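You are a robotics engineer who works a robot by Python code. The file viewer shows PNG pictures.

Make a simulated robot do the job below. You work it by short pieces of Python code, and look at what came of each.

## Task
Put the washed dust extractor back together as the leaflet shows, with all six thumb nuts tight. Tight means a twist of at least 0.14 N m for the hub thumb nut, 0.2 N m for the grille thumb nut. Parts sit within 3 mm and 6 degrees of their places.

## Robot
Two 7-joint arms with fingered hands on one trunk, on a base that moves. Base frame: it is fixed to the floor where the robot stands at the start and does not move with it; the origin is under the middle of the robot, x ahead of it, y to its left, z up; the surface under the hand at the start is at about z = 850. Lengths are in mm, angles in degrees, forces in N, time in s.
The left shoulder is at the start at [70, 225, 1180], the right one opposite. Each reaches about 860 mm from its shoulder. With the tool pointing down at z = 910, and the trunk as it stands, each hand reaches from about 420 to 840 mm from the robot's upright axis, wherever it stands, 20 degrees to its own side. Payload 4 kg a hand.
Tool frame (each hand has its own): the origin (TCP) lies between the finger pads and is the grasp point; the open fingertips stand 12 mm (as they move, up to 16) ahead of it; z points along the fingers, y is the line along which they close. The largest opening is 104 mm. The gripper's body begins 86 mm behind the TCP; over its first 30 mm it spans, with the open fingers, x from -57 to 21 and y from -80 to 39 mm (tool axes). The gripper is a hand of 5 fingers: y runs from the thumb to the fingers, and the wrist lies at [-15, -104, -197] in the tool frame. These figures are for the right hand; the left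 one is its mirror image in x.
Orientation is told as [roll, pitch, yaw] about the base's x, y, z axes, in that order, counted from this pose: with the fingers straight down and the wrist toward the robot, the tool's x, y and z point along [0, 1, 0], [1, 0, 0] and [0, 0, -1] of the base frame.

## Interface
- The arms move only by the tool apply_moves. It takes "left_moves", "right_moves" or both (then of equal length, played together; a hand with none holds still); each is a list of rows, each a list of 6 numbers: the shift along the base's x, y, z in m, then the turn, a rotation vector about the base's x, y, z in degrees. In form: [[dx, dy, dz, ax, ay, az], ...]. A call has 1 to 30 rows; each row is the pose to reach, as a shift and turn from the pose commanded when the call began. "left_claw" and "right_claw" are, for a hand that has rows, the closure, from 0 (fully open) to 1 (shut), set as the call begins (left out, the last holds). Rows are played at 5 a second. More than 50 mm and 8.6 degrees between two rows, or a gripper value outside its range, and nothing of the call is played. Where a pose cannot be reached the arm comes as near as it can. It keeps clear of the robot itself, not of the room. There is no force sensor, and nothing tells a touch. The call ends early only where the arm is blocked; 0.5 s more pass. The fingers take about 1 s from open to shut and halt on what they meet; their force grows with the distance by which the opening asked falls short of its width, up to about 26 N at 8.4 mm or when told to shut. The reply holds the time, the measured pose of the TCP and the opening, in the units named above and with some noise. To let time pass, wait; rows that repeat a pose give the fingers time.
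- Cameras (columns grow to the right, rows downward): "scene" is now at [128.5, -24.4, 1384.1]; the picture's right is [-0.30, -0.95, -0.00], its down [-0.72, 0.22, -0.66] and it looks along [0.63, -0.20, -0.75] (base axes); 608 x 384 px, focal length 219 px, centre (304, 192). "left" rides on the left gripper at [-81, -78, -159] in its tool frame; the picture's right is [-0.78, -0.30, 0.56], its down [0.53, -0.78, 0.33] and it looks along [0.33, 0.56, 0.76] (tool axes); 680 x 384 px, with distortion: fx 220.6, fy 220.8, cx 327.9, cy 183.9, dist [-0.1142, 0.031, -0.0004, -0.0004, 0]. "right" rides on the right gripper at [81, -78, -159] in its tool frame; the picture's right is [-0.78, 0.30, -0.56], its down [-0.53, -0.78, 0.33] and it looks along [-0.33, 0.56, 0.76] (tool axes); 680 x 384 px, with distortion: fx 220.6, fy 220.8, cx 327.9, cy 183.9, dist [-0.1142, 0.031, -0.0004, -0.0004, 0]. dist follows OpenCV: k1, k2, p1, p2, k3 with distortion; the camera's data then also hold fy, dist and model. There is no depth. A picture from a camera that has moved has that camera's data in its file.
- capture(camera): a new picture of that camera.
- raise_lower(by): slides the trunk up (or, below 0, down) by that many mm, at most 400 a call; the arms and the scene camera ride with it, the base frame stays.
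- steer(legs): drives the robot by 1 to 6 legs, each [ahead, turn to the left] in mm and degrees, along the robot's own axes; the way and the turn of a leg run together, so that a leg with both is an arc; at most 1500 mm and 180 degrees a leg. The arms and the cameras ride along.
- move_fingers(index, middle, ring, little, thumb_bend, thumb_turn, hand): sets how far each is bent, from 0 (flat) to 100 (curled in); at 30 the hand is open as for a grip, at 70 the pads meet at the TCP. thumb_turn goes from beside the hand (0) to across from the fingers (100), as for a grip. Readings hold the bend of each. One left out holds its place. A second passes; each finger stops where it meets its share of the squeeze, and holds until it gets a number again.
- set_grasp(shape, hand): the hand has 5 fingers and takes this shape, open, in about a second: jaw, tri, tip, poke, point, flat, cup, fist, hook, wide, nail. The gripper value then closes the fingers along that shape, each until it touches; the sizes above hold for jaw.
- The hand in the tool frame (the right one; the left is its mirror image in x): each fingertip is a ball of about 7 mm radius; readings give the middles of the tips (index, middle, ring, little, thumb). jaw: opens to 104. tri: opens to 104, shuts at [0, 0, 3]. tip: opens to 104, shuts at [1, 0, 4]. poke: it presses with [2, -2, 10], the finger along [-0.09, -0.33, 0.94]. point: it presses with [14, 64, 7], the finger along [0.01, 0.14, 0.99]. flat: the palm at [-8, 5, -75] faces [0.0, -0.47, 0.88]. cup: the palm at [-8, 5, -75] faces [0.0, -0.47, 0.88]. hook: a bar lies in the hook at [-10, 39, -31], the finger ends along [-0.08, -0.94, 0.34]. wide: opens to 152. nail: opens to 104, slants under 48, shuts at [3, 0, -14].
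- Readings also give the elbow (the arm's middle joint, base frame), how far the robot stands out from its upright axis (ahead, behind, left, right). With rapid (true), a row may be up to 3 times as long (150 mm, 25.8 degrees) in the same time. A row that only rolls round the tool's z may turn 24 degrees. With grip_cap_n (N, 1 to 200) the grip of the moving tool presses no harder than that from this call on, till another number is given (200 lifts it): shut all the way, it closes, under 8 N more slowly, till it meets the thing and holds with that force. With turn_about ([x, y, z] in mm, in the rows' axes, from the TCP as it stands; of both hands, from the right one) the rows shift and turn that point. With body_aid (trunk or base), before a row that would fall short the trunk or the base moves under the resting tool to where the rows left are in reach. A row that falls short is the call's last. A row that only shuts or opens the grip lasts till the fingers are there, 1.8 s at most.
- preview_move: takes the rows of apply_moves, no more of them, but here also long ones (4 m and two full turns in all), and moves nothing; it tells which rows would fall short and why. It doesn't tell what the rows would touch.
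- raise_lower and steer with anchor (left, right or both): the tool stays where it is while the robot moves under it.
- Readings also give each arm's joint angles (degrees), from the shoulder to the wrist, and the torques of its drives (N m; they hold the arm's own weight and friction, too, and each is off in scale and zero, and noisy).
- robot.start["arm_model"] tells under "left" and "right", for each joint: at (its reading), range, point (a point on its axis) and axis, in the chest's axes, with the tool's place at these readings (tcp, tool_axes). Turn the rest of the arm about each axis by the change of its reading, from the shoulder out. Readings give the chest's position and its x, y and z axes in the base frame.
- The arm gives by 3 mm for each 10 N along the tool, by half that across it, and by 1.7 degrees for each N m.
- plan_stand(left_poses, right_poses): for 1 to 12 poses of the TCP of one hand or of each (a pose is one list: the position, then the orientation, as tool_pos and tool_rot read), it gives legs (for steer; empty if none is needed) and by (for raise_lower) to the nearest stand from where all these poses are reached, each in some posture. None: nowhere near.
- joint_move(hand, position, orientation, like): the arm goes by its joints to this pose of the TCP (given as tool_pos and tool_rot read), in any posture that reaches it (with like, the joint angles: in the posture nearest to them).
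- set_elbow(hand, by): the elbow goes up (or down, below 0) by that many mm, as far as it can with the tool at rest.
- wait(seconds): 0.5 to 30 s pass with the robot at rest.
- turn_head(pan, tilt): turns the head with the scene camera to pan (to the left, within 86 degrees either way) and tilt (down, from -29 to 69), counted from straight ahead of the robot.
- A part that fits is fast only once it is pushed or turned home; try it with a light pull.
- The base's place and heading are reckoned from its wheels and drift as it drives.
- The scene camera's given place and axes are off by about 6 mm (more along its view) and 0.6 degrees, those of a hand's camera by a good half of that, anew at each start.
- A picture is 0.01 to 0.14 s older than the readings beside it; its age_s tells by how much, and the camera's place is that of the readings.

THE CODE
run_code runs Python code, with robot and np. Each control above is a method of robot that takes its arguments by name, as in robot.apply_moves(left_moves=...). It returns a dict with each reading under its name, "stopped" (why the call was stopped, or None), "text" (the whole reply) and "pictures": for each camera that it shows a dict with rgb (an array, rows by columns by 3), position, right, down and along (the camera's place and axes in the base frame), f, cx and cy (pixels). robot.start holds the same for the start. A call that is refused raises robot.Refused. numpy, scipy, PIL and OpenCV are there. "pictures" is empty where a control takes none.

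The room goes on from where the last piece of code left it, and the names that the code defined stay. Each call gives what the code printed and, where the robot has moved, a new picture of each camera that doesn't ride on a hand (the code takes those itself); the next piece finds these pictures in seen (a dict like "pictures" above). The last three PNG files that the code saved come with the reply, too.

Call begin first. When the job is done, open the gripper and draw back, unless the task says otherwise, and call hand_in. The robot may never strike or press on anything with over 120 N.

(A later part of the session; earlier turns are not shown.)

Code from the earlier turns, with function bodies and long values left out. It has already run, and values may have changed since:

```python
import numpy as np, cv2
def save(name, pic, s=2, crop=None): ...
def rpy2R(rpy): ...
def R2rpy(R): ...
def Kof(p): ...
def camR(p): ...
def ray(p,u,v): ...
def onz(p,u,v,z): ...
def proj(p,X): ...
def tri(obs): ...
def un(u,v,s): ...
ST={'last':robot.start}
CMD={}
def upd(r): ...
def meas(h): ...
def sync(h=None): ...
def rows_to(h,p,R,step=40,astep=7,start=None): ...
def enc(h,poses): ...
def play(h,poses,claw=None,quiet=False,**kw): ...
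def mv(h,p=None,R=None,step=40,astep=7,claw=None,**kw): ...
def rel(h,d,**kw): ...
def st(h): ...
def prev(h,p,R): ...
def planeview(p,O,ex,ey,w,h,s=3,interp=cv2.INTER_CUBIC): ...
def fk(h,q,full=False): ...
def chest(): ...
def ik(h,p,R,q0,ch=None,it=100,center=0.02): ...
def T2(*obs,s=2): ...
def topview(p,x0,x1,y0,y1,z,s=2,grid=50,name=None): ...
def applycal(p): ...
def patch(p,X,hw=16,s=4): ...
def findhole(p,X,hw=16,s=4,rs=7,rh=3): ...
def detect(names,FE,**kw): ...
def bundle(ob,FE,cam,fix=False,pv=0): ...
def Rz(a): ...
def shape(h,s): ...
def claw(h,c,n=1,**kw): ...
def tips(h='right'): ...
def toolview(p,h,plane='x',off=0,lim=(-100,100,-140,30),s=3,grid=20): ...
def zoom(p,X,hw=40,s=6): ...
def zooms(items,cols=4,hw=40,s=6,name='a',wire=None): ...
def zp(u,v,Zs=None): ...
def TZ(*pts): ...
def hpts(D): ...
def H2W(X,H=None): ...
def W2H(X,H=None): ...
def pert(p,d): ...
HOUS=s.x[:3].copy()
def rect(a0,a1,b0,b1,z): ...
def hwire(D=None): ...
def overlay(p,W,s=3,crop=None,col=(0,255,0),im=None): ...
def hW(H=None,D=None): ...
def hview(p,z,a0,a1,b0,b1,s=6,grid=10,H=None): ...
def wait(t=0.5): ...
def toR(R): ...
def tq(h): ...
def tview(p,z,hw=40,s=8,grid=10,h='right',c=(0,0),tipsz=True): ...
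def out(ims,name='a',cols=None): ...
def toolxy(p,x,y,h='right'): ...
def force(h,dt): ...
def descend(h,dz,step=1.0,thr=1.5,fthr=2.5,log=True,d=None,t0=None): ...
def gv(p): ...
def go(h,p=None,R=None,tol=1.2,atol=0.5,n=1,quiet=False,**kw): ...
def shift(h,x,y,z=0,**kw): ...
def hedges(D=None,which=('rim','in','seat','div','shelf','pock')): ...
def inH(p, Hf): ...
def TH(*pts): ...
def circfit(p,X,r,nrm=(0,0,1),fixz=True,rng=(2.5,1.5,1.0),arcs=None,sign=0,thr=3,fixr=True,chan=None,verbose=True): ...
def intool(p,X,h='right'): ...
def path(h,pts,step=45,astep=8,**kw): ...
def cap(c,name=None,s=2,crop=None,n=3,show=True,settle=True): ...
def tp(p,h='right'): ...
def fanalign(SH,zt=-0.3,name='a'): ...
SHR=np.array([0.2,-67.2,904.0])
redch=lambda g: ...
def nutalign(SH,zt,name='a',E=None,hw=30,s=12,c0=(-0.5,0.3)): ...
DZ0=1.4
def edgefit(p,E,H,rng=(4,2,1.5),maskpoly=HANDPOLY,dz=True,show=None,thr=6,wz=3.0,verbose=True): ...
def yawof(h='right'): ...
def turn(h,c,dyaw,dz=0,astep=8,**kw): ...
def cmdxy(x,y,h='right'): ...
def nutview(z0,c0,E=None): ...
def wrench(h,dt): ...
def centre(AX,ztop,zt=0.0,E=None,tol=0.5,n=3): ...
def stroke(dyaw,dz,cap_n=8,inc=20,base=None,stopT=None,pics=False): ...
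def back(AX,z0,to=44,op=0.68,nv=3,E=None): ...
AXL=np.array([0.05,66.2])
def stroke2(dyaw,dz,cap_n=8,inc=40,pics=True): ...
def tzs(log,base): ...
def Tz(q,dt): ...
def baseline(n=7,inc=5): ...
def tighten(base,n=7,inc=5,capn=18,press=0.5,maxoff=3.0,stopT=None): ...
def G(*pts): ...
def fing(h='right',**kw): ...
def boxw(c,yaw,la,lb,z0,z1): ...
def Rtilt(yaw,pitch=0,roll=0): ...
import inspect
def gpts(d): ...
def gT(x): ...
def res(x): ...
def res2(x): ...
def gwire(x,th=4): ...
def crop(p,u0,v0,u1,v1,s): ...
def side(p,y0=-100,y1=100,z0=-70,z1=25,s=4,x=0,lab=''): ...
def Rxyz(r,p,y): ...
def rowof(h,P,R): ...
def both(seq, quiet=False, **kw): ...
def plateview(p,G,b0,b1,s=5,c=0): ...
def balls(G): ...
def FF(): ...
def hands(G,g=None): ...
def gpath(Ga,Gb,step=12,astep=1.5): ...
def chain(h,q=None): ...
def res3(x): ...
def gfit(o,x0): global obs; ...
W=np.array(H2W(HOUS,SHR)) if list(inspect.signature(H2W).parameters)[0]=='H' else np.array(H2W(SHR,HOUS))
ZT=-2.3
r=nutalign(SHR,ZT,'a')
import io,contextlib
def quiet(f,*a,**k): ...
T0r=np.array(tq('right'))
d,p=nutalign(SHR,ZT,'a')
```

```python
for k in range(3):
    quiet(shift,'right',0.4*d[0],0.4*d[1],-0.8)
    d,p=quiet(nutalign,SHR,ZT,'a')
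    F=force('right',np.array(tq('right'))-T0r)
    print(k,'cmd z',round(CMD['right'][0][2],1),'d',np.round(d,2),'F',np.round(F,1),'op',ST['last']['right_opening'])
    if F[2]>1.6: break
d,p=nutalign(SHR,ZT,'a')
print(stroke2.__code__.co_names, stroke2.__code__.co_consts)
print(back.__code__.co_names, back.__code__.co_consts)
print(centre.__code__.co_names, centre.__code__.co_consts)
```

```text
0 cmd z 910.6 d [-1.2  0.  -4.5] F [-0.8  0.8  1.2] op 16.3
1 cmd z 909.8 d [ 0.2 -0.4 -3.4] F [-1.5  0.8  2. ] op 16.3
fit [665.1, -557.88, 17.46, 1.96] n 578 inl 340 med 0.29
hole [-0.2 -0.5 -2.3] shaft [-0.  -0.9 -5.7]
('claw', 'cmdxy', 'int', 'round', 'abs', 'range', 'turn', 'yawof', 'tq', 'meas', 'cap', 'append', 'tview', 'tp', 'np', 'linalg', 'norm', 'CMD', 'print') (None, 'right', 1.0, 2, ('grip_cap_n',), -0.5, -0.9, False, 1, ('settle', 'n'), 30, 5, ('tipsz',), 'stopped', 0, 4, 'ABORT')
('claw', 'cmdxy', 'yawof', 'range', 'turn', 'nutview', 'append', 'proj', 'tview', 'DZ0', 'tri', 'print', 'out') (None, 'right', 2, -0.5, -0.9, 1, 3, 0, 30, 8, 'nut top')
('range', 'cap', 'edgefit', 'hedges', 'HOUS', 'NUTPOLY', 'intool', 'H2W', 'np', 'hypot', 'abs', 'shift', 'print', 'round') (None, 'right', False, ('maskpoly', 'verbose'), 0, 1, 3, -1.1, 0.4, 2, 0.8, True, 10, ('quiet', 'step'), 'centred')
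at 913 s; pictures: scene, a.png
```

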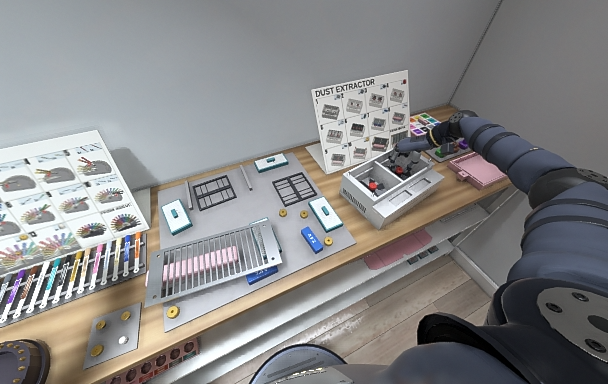

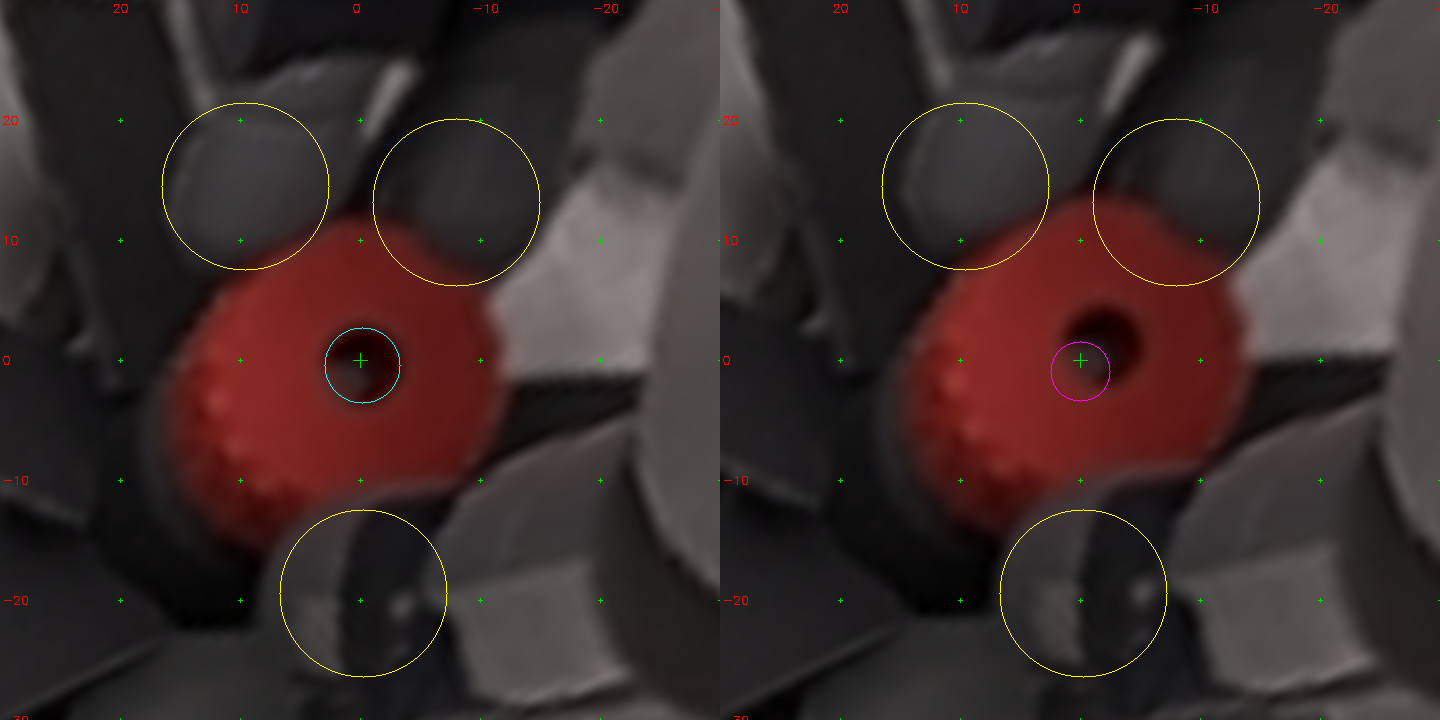

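```python
r=stroke2(-160,-0.35,4)
print(type(r),len(r) if r is not None else None,[type(x) for x in r] if r is not None else None)
st('right'); tips()
def desc(x):
    if isinstance(x,(list,tuple)): return [desc(y) for y in x]
    if isinstance(x,np.ndarray): return x.shape if x.size>10 else np.round(x,2).tolist()
    if isinstance(x,dict): return 'dict'
    return x
print(desc(r))
```

```text
<class 'tuple'> 2 [<class 'dict'>, <class 'list'>]
right t 919.5 pos [ 685.2 -624.2  911.5] rot [   0.3    0.  -115.2] err [-0.3  1.1  2.1] aerr [-0.1 -0.3 -0.2] open 16.3 q [  71.   47.  -75.   58.   48. -104.  123.]
tri open 16.3 bend [64.0, 65.0, 99.0, 100.0, 61.0, 100.0] tips [[9.6, 14.5, 4.1], [-8.6, 13.2, 5.4], [-24.9, -6.4, -61.3], [-34.9, -7.3, -68.3], [0.4, -19.0, 3.0]]
['dict', [(300, 300, 3), (300, 300, 3), (300, 300, 3), (300, 300, 3)]]
at 919 s; pictures: scene
```

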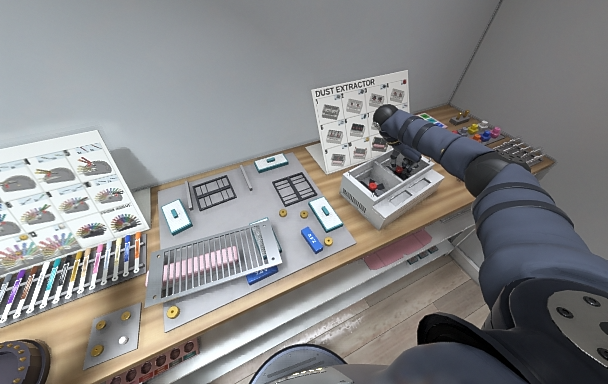

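```python
out(r[1],'s1')
AXR=np.array([0.2,-67.2])
print(AXL)
z=back(AXR,907.6)
print(desc(z))
```

```text
[ 0.1 66.2]
nut top [  0.5 -67.  906.9] [0.3, 0.5, 0.4]
[0.5, -67.04, 906.86]
at 927 s; pictures: scene, s1.png, a.png
```

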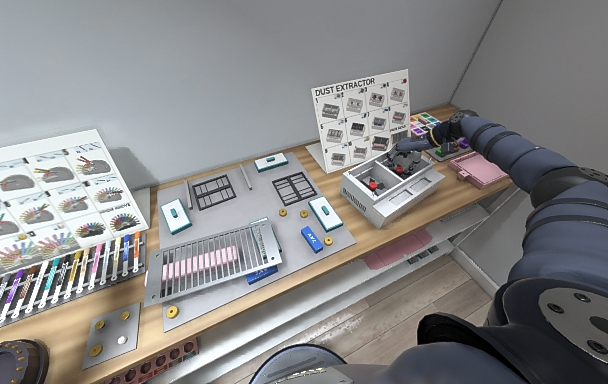

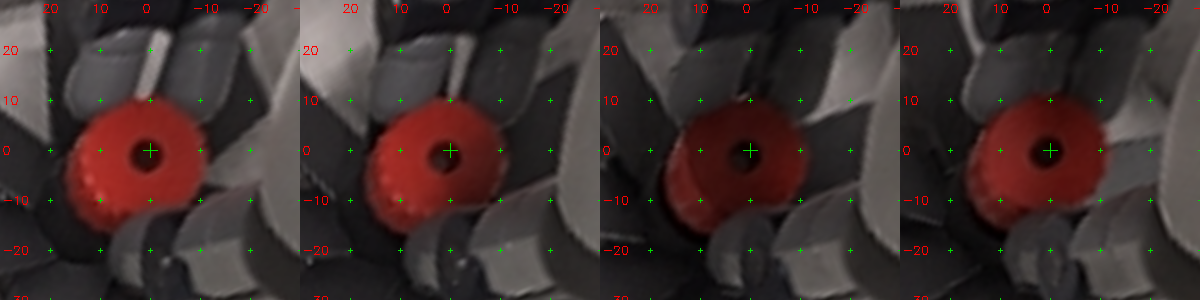

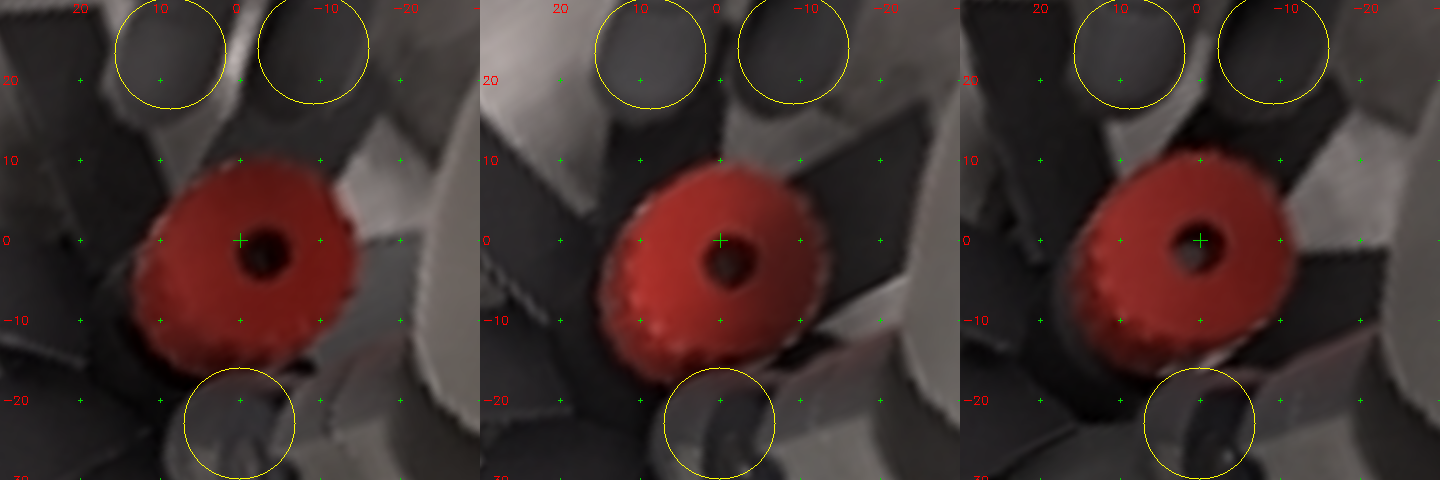

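```python
AXR=np.array([0.3,-67.1]); zt=906.9
S=[]
for k in range(4):
    quiet(centre,AXR,zt,0.0)
    r=stroke2(-160,-0.35,6); S+=r[1]
    z=back(AXR,zt-0.35)
    zt=0.5*(zt-0.35)+0.5*z[2]
    print(k,np.round(z,2),round(zt,2))
out(S,'s1',cols=4)
```

```text
nut top [  0.7 -66.7 907.5] [0.2, 0.5, 0.5]
0 [  0.7 -66.7 907.5] 907.05
nut top [  0.3 -66.6 907.1] [0.1, 0.4, 0.5]
1 [  0.3 -66.6 907.1] 906.9
nut top [  0.8 -67.  906.1] [0.4, 0.6, 0.8]
2 [  0.8 -67.  906.1] 906.34
nut top [ -0.4 -66.4 905.4] [0.4, 0.2, 0.2]
3 [ -0.4 -66.4 905.4] 905.72
at 997 s; pictures: scene, a.png, s1.png
```

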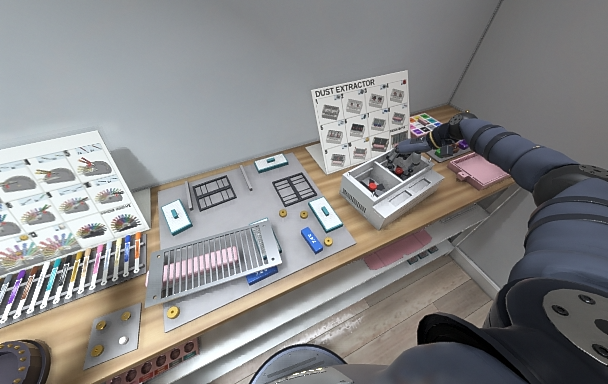

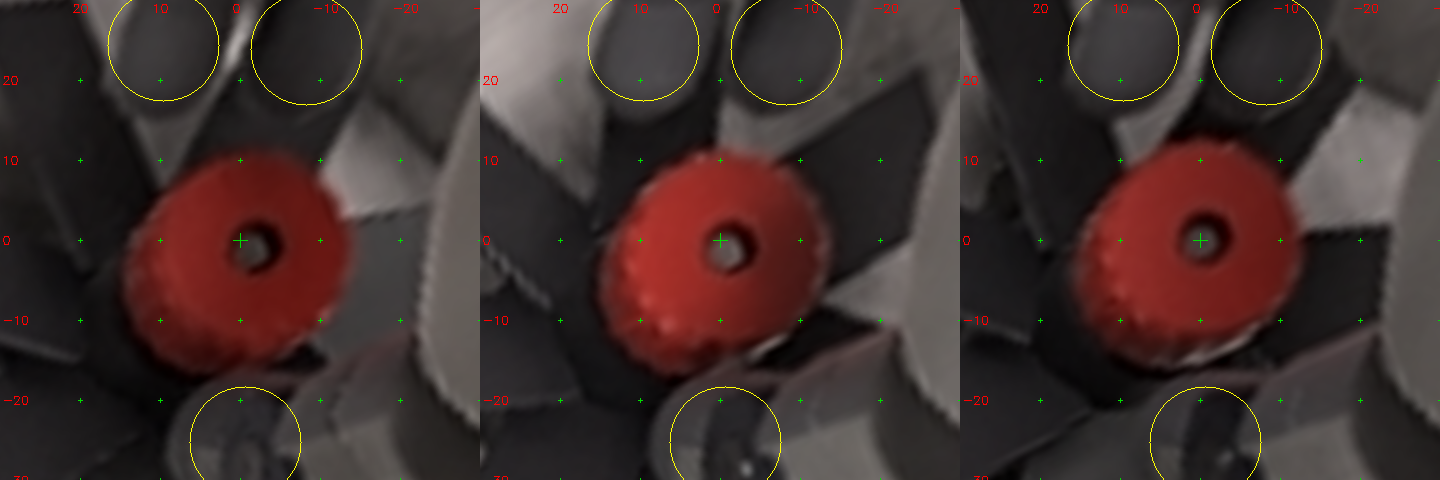

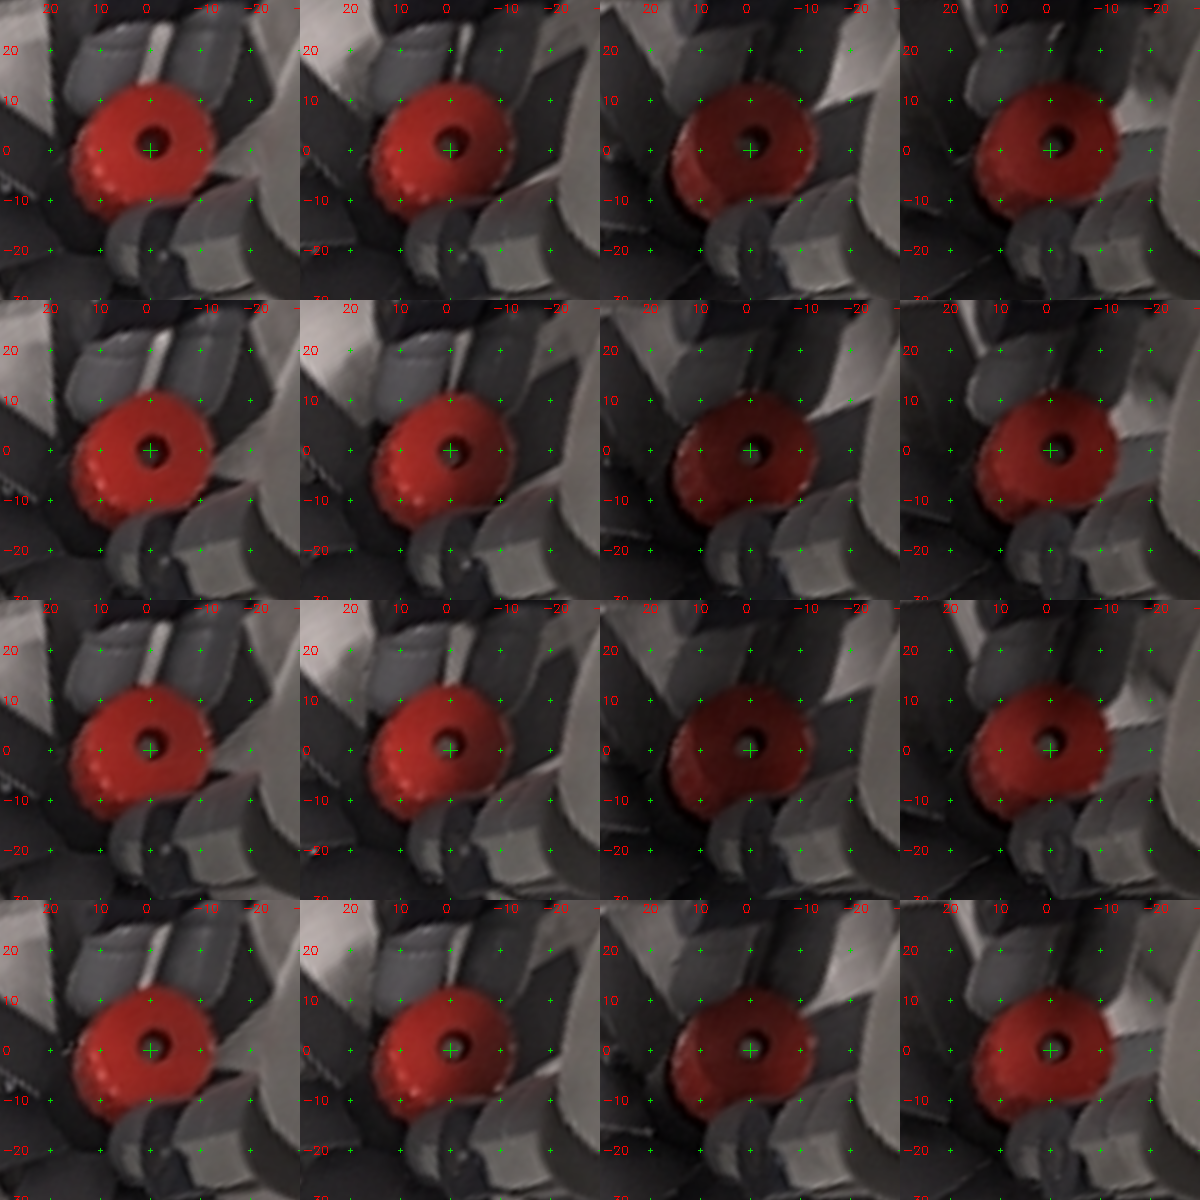

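```python
def holepos(p,zt=0.0,r=3.1,c0=(-0.5,0.3)):
    P,R=tp(p) if isinstance(tp(p),tuple) else (tp(p),None)
    im=p['rgb'].astype(float)
    return None
print(desc(tp(p)))
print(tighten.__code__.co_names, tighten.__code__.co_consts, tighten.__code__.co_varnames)
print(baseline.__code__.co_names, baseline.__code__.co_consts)
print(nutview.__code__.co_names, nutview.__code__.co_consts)
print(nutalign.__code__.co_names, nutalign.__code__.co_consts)
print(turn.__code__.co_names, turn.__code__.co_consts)
```

```text
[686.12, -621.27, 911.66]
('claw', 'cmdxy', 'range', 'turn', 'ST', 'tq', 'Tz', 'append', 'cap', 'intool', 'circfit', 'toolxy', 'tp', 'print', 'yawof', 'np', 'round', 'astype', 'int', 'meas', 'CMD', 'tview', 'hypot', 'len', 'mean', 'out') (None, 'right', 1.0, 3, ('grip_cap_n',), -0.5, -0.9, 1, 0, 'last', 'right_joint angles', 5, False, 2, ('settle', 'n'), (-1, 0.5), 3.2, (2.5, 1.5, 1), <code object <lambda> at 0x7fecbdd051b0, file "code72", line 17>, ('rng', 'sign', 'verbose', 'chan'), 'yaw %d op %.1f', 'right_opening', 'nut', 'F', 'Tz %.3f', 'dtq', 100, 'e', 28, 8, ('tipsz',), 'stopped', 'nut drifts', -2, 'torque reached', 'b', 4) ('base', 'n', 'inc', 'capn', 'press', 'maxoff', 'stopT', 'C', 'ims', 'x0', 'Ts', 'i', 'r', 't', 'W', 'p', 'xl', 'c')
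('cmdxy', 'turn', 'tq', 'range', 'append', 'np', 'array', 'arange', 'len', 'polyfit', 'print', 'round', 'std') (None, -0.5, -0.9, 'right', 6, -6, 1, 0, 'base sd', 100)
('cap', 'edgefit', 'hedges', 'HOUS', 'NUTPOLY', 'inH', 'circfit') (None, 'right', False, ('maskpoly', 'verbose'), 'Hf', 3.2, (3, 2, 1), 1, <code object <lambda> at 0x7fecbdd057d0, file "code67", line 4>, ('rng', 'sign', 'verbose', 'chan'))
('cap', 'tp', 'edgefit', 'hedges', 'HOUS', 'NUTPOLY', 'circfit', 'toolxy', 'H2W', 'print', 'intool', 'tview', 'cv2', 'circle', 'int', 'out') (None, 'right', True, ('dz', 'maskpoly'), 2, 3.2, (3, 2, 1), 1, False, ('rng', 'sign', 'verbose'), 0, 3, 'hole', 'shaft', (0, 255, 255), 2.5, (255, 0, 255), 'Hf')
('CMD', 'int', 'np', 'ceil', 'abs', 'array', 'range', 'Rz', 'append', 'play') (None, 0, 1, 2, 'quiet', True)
at 997 s; pictures: none, as the robot has not moved
```

```python
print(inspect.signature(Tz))
def holexy(p,zt,r=3.2,c0=(-0.5,0.3)):
    X=np.r_[np.array(toolxy(p,*c0))[:2],tp(p)[2]+zt]
    c=circfit(p,X,r,rng=(2.5,1.5,1),sign=1,verbose=False,chan=lambda im:im[...,0])
    c=c[0] if isinstance(c,tuple) else c
    return np.array(intool(p,np.array(c)[:3]))[:2]
def gstroke(n=8,inc=20,dz=-0.35,capn=6,base=None,maxoff=1.6,stopT=0.1,zt=0.0,r=3.2,verbose=True):
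    claw('right',1.0,2,grip_cap_n=capn)
    C=cmdxy(-0.5,-0.9); rec=[]; ims=[]; x0=None; why=None
    for i in range(n):
        rr=turn('right',C,-inc,dz/n)
        t=np.array(tq('right')); rec.append(t)
        p=cap('right',show=False,settle=False,n=1)
        try: xl=holexy(p,zt,r)
        except Exception as e: xl=np.array([np.nan,np.nan])
        if x0 is None: x0=xl
        W=Tz(t-base[i]) if base is not None and i<len(base) else None
        T=None if W is None else float(np.ravel(W)[-1])
        if verbose: print('  yaw %d op %.1f'%(yawof('right'),ST['last']['right_opening']),np.round(xl,1),None if T is None else round(T,3))
        ims.append(tview(p,tp(p)[2]+zt,hw=25,s=4,tipsz=False))
        if rr['stopped']: why='stopped';break
        if np.hypot(*(xl-x0))>maxoff: why='drift';break
        if T is not None and abs(T)>stopT: why='torque';break
    return rec,ims,why
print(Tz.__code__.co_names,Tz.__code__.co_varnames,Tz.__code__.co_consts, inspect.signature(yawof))
```

```text
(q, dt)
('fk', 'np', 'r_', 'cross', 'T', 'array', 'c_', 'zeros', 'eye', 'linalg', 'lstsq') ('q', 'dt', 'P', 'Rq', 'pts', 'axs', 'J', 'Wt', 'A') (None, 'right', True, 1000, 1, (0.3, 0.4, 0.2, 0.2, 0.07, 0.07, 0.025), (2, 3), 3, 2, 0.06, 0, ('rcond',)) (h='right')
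at 997 s; pictures: none, as the robot has not moved
```

```python
print(desc(Tz(ST['last']['right_joint angles'],np.array([0,0,0,0,0,0,0.1]))))
def gstroke(n=8,inc=20,dz=-0.35,capn=6,base=None,maxoff=1.8,stopT=0.1,zt=0.0,r=3.2,verbose=True):
    claw('right',1.0,2,grip_cap_n=capn)
    C=cmdxy(-0.5,-0.9); rec=[]; ims=[]; x0=None; why=None; s=''
    for i in range(n):
        rr=turn('right',C,-inc,dz/n)
        t=np.array(tq('right')); rec.append(t)
        p=cap('right',show=False,settle=False,n=1)
        try: xl=holexy(p,zt,r)
        except Exception as e: xl=np.array([np.nan,np.nan]); print(e)
        if x0 is None: x0=xl
        T=None
        if base is not None and i<len(base): T=float(np.ravel(Tz(ST['last']['right_joint angles'],t-base[i]))[-1])
        s+=' | %d op%.1f (%.1f,%.1f) %s'%(yawof('right'),ST['last']['right_opening'],xl[0],xl[1],'' if T is None else '%.2f'%T)
        ims.append(tview(p,tp(p)[2]+zt,hw=25,s=4,tipsz=False))
        if rr['stopped']: why='stopped';break
        if np.hypot(*(xl-x0))>maxoff: why='drift';break
        if T is not None and abs(T)>stopT: why='torque';break
    if verbose: print(s,why)
    return rec,ims,why
quiet(centre,AXR,zt,0.0)
B6,ims,why=gstroke()
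out(ims,'s1')
z=back(AXR,zt-0.35)
```

```text
[0.22, -0.16, -0.04, 0.01, -0.01, 0.11]
 | 23 op18.1 (-0.1,1.3)  | 3 op17.4 (0.4,1.2)  | -16 op17.5 (0.8,1.0)  | -36 op17.5 (1.0,0.9)  | -56 op16.8 (0.3,0.9)  | -76 op16.1 (0.7,0.9)  | -95 op16.4 (0.9,1.1)  | -116 op16.4 (1.3,1.3)  None
nut top [  0.6 -66.3 905.2] [0.3, 0.2, 0.2]
at 1016 s; pictures: scene, s1.png, a.png
```

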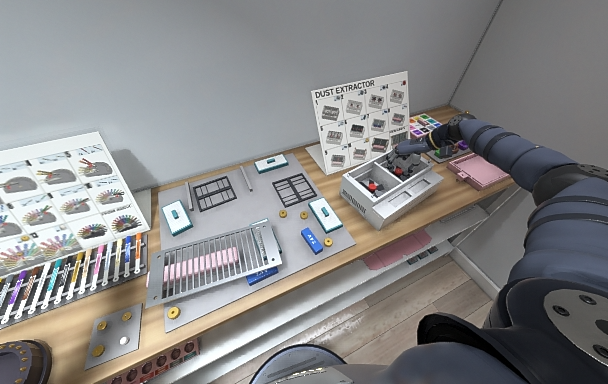

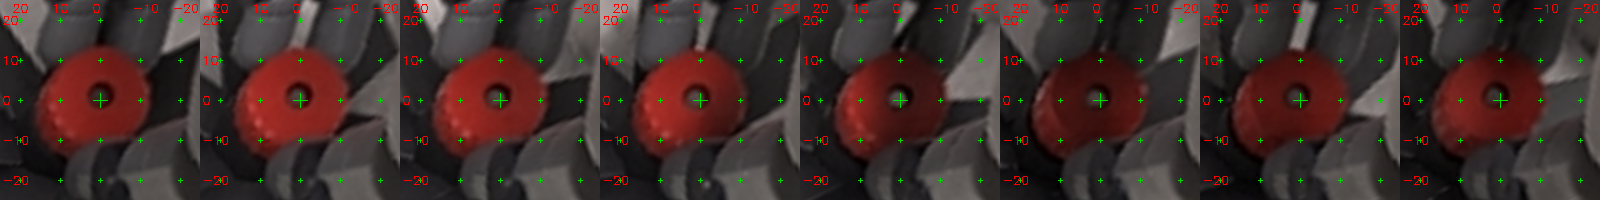

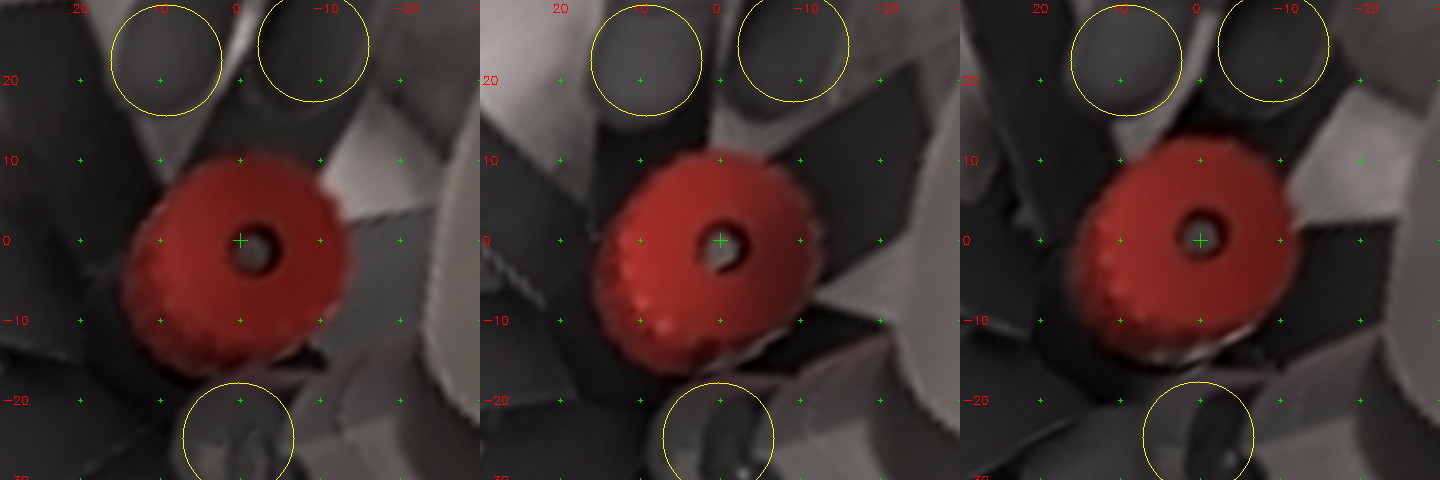

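```python
zt=905.3; S=[]
for k in range(3):
    quiet(centre,AXR,zt,0.0)
    rec,ims,why=gstroke(base=B6,maxoff=2.0,stopT=0.1); S+=ims+[np.zeros_like(ims[0])]*(8-len(ims))
    z=back(AXR,zt-0.3)
    zt=0.5*(zt-0.3)+0.5*z[2]
    if why: break
out(S,'s1',cols=8)
```

```text
| 23 op17.5 (-2.7,0.2) 0.13 torque
nut top [ -0.8 -65.6 906.9] [0.2, 0.4, 0.2]
at 1026 s; pictures: scene, a.png, s1.png
```

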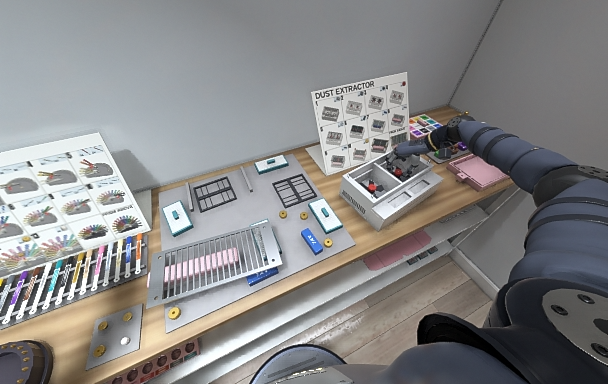

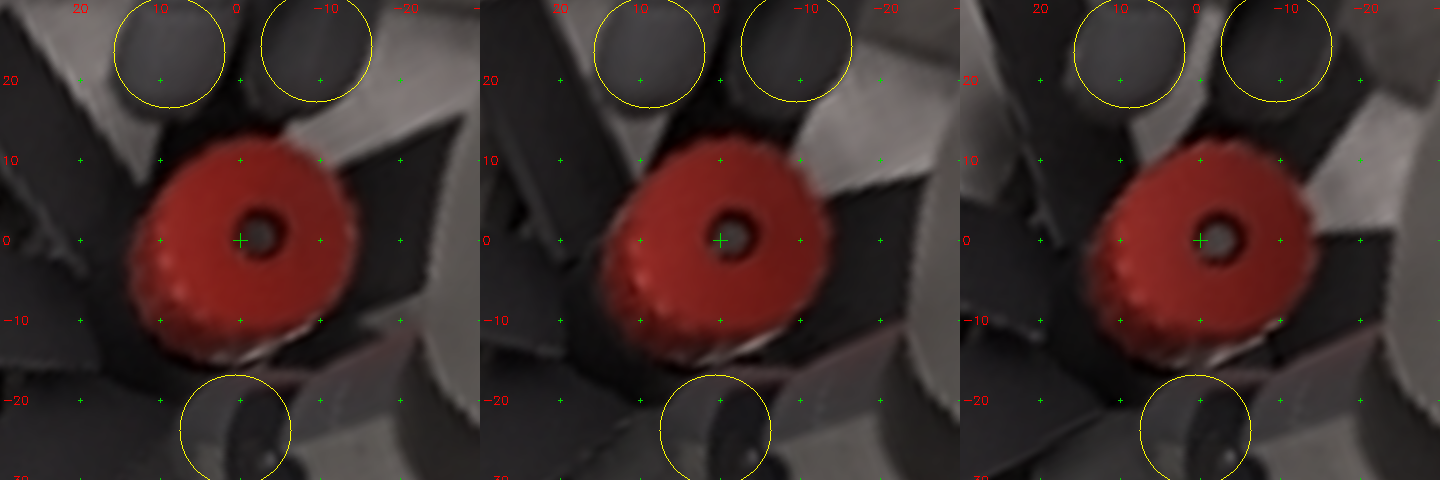

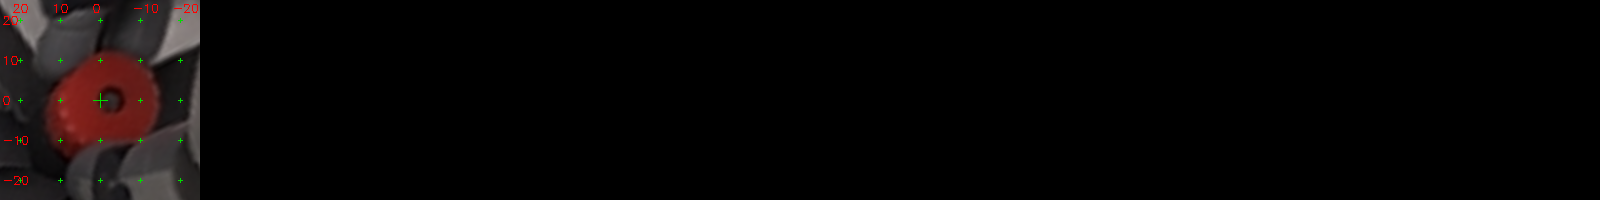

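```python
zt=905.0
turn('right',cmdxy(-0.5,-0.9),-10-yawof('right'))
centre(AXR,zt,1.0)
B=baseline(14,2)
centre(AXR,zt,1.0)
r=tighten(B,n=14,inc=2,capn=200,press=0,stopT=0.33,maxoff=2.5)
```

```text
centred [-0.8  0.3  1.4] [ 663.6 -559.1   17.4    2.3]
base sd [24. 32. 12. 23.  6.  6.  3.]
centred [-0.6  0.3  1.7] [ 663.7 -559.1   17.5    2. ]
yaw -10 op 15.7 nut [-2.6  0.5] F [ 0.3  0.3 -0.1] Tz -0.057 dtq [ 31 -37 -20 -32   2 -11  -6] e [ 0.6  0.8 -0.3]
yaw -12 op 15.1 nut [-2.7  0.5] F [-0.3  0.3  0.5] Tz 0.051 dtq [-12 -80  -7 -20 -11 -17   1] e [ 1.   1.  -0.3]
yaw -14 op 15.1 nut [-3.2  0.5] F [-0.6  0.2 -0.1] Tz 0.043 dtq [ 35 -97  30 -19 -11  -3   2] e [1.2 1.2 1.2]
yaw -16 op 15.1 nut [-3.3  0.6] F [-0.6  0.4  0.4] Tz 0.081 dtq [ -4 -69   8 -26 -13 -11   4] e [1.3 1.4 1.1]
yaw -18 op 15.1 nut [-3.4  0.6] F [-0.5  0.3  0.7] Tz 0.084 dtq [-17 -69 -10 -25 -10 -15   4] e [1.5 1.6 1. ]
yaw -20 op 15.6 nut [-3.1  1.1] F [1.4 1.1 2.2] Tz 0.034 dtq [-165  104 -134  -49    1  -55   -5] e [0.8 3.1 0.6]
yaw -22 op 14.9 nut [-4.   1.2] F [1.7 1.4 1.4] Tz -0.016 dtq [-158   65  -92  -64   -9  -64  -13] e [0.6 2.7 0.9]
yaw -24 op 14.9 nut [-3.9  1.2] F [1.1 1.3 1.5] Tz 0.003 dtq [-131  121  -90  -51   -7  -41   -7] e [0.9 2.7 0.9]
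yaw -26 op 14.9 nut [-3.9  1.2] F [2.  0.9 1.4] Tz 0.022 dtq [-166   64 -100  -39    1  -61   -9] e [0.5 3.2 0.7]
yaw -28 op 14.9 nut [-3.8  1.2] F [1.6 1.1 0.9] Tz -0.022 dtq [-120   74  -71  -49   -4  -49  -11] e [0.7 2.7 1. ]
yaw -30 op 14.0 nut [-3.9  1. ] F [1.4 0.7 0.9] Tz -0.060 dtq [-55  61 -90 -46  12 -33 -11] e [0.5 1.4 0.6]
yaw -32 op 15.2 nut [-3.7  0.6] F [1.5 0.5 1. ] Tz -0.068 dtq [-106  105  -71  -38   21  -26  -10] e [0.5 0.9 0.8]
yaw -34 op 15.3 nut [-3.4  0.6] F [1.1 0.4 0.6] Tz -0.047 dtq [-73  14 -41 -45  19 -25  -9] e [0.3 1.5 0.7]
yaw -36 op 15.1 nut [-3.5  0.6] F [1.7 0.  0.4] Tz 0.025 dtq [-107   54  -46    8   11  -33   -4] e [ 0.1  1.5 -0. ]
yaw -38 op 15.1 nut [-3.4  0.5] F [ 1.3 -0.1  0.5] Tz -0.012 dtq [-52   7 -57  -9  21 -24  -6] e [ 0.5  1.6 -0.2]
at 1053 s; pictures: scene, b.png
```

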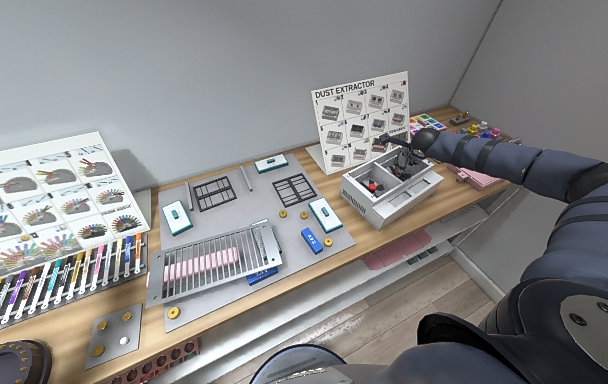

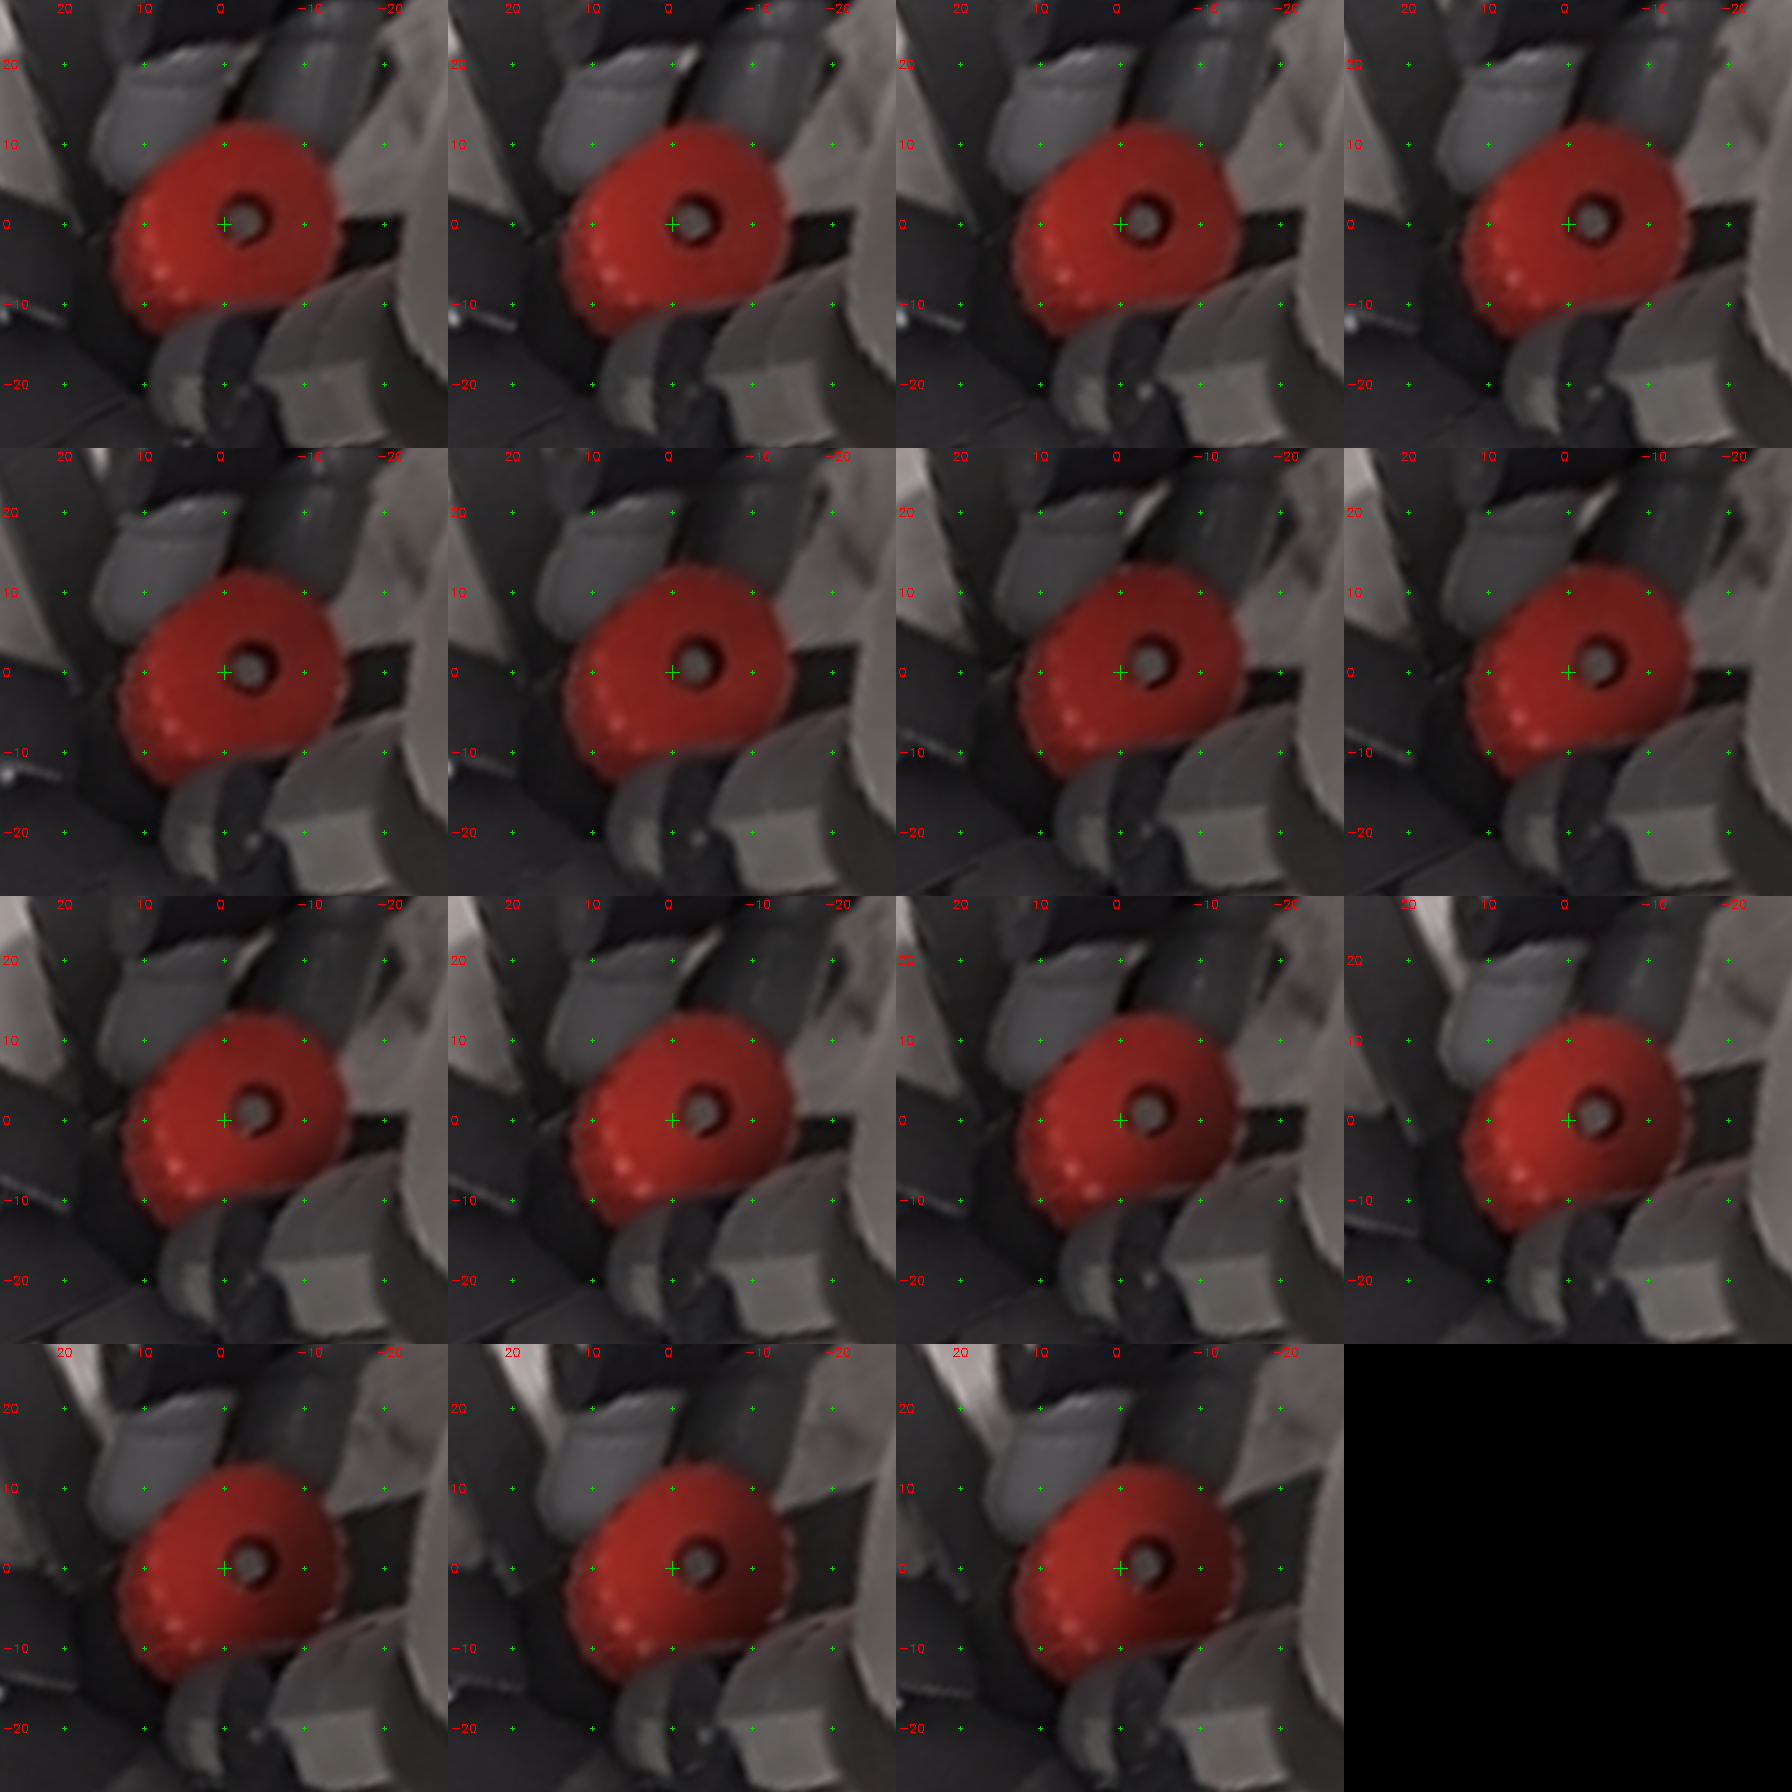

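```python
claw('right',0.68,2,grip_cap_n=6)
turn('right',cmdxy(-0.5,-0.9),-115-yawof('right'))
z=back(AXR,905.0)
```

```text
nut top [ -0.3 -65.6 905.7] [0.1, 0.5, 0.6]
at 1064 s; pictures: scene, a.png
```

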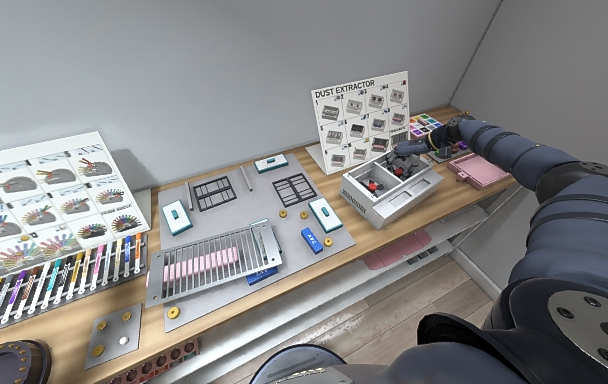

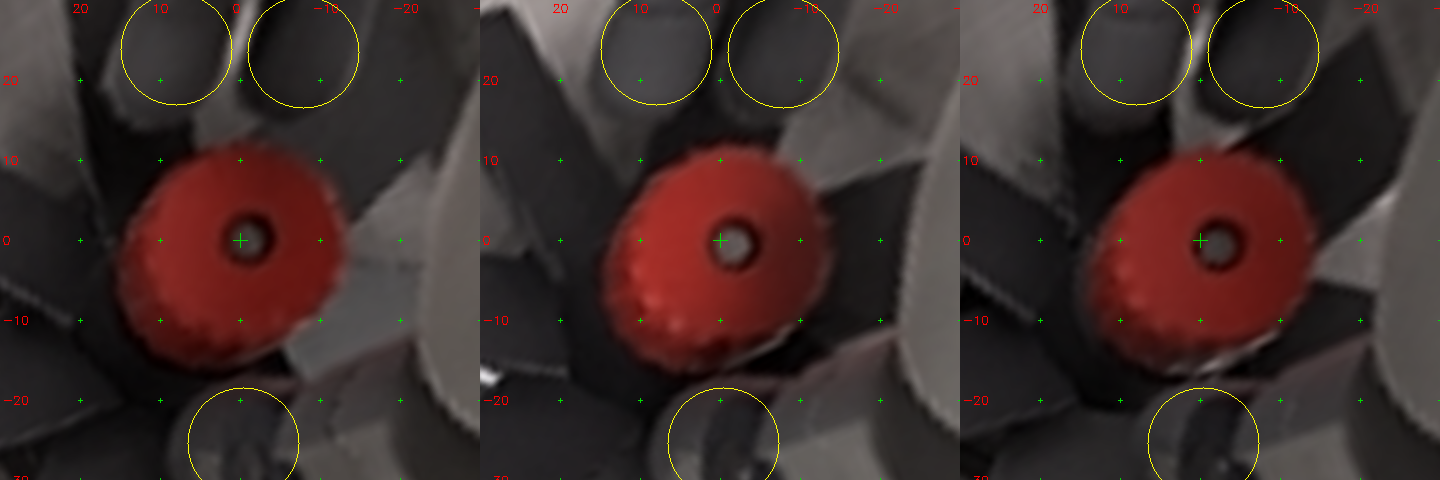

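```python
AXR=np.array([-0.3,-65.8]); zt=905.2; S=[]
def gstroke(n=8,inc=20,dz=-0.35,capn=6,base=None,maxoff=1.8,stopT=0.1,zt=0.0,r=3.2,verbose=True):
    claw('right',1.0,2,grip_cap_n=capn)
    C=cmdxy(-0.5,-0.9); rec=[]; ims=[]; why=None; s=''; Ts=[]
    p=cap('right',show=False,settle=False,n=1); x0=holexy(p,zt,r); s+='(%.1f,%.1f)'%tuple(x0)
    for i in range(n):
        rr=turn('right',C,-inc,dz/n)
        t=np.array(tq('right')); rec.append(t)
        p=cap('right',show=False,settle=False,n=1)
        try: xl=holexy(p,zt,r)
        except Exception as e: xl=np.array([np.nan,np.nan]); print(e)
        T=None
        if base is not None and i<len(base): T=float(np.ravel(Tz(ST['last']['right_joint angles'],t-base[i]))[-1]); Ts.append(T)
        s+=' | %d op%.1f (%.1f,%.1f) %s'%(yawof('right'),ST['last']['right_opening'],xl[0],xl[1],'' if T is None else '%.2f'%T)
        ims.append(tview(p,tp(p)[2]+zt,hw=25,s=4,tipsz=False))
        if rr['stopped']: why='stopped';break
        if np.hypot(*(xl-x0))>maxoff: why='drift';break
        if len(Ts)>1 and min(Ts[-2:])>stopT: why='torque';break
    if verbose: print(s,why)
    return rec,ims,why
for k in range(2):
    quiet(centre,AXR,zt,-0.5)
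    rec,ims,why=gstroke(base=B6,maxoff=2.2,stopT=0.1,capn=8,zt=-0.5); S+=ims+[np.zeros_like(ims[0])]*(8-len(ims))
    if why: break
    z=back(AXR,zt-0.3)
    zt=0.5*(zt-0.3)+0.5*z[2]
out(S,'s1',cols=8)
```

```text
(-0.3,0.9) | 23 op17.0 (-0.8,0.9) 0.08 | 3 op17.0 (-0.8,0.7) -0.04 | -16 op16.7 (-0.5,0.7) 0.05 | -36 op16.7 (-0.5,0.7) -0.11 | -56 op16.7 (-0.3,0.6) 0.09 | -76 op16.7 (-0.4,0.7) -0.01 | -95 op16.7 (-0.6,0.9) 0.13 | -115 op16.7 (-0.5,0.9) 0.03 None
nut top [ -0.4 -66.3 904.6] [0.3, 0.1, 0.2]
(-1.5,2.0) | 23 op15.1 (-2.4,1.2) 0.01 | 3 op15.0 (-2.5,1.2) -0.02 | -16 op15.0 (-2.5,1.2) 0.01 | -36 op15.1 (-2.2,1.2) 0.01 | -56 op15.4 (-1.7,0.7) -0.00 | -76 op15.0 (-2.5,0.8) -0.05 | -95 op15.5 (-3.0,0.9) 0.14 | -116 op15.5 (-2.6,0.9) 0.17 torque
at 1095 s; pictures: scene, a.png, s1.png
```

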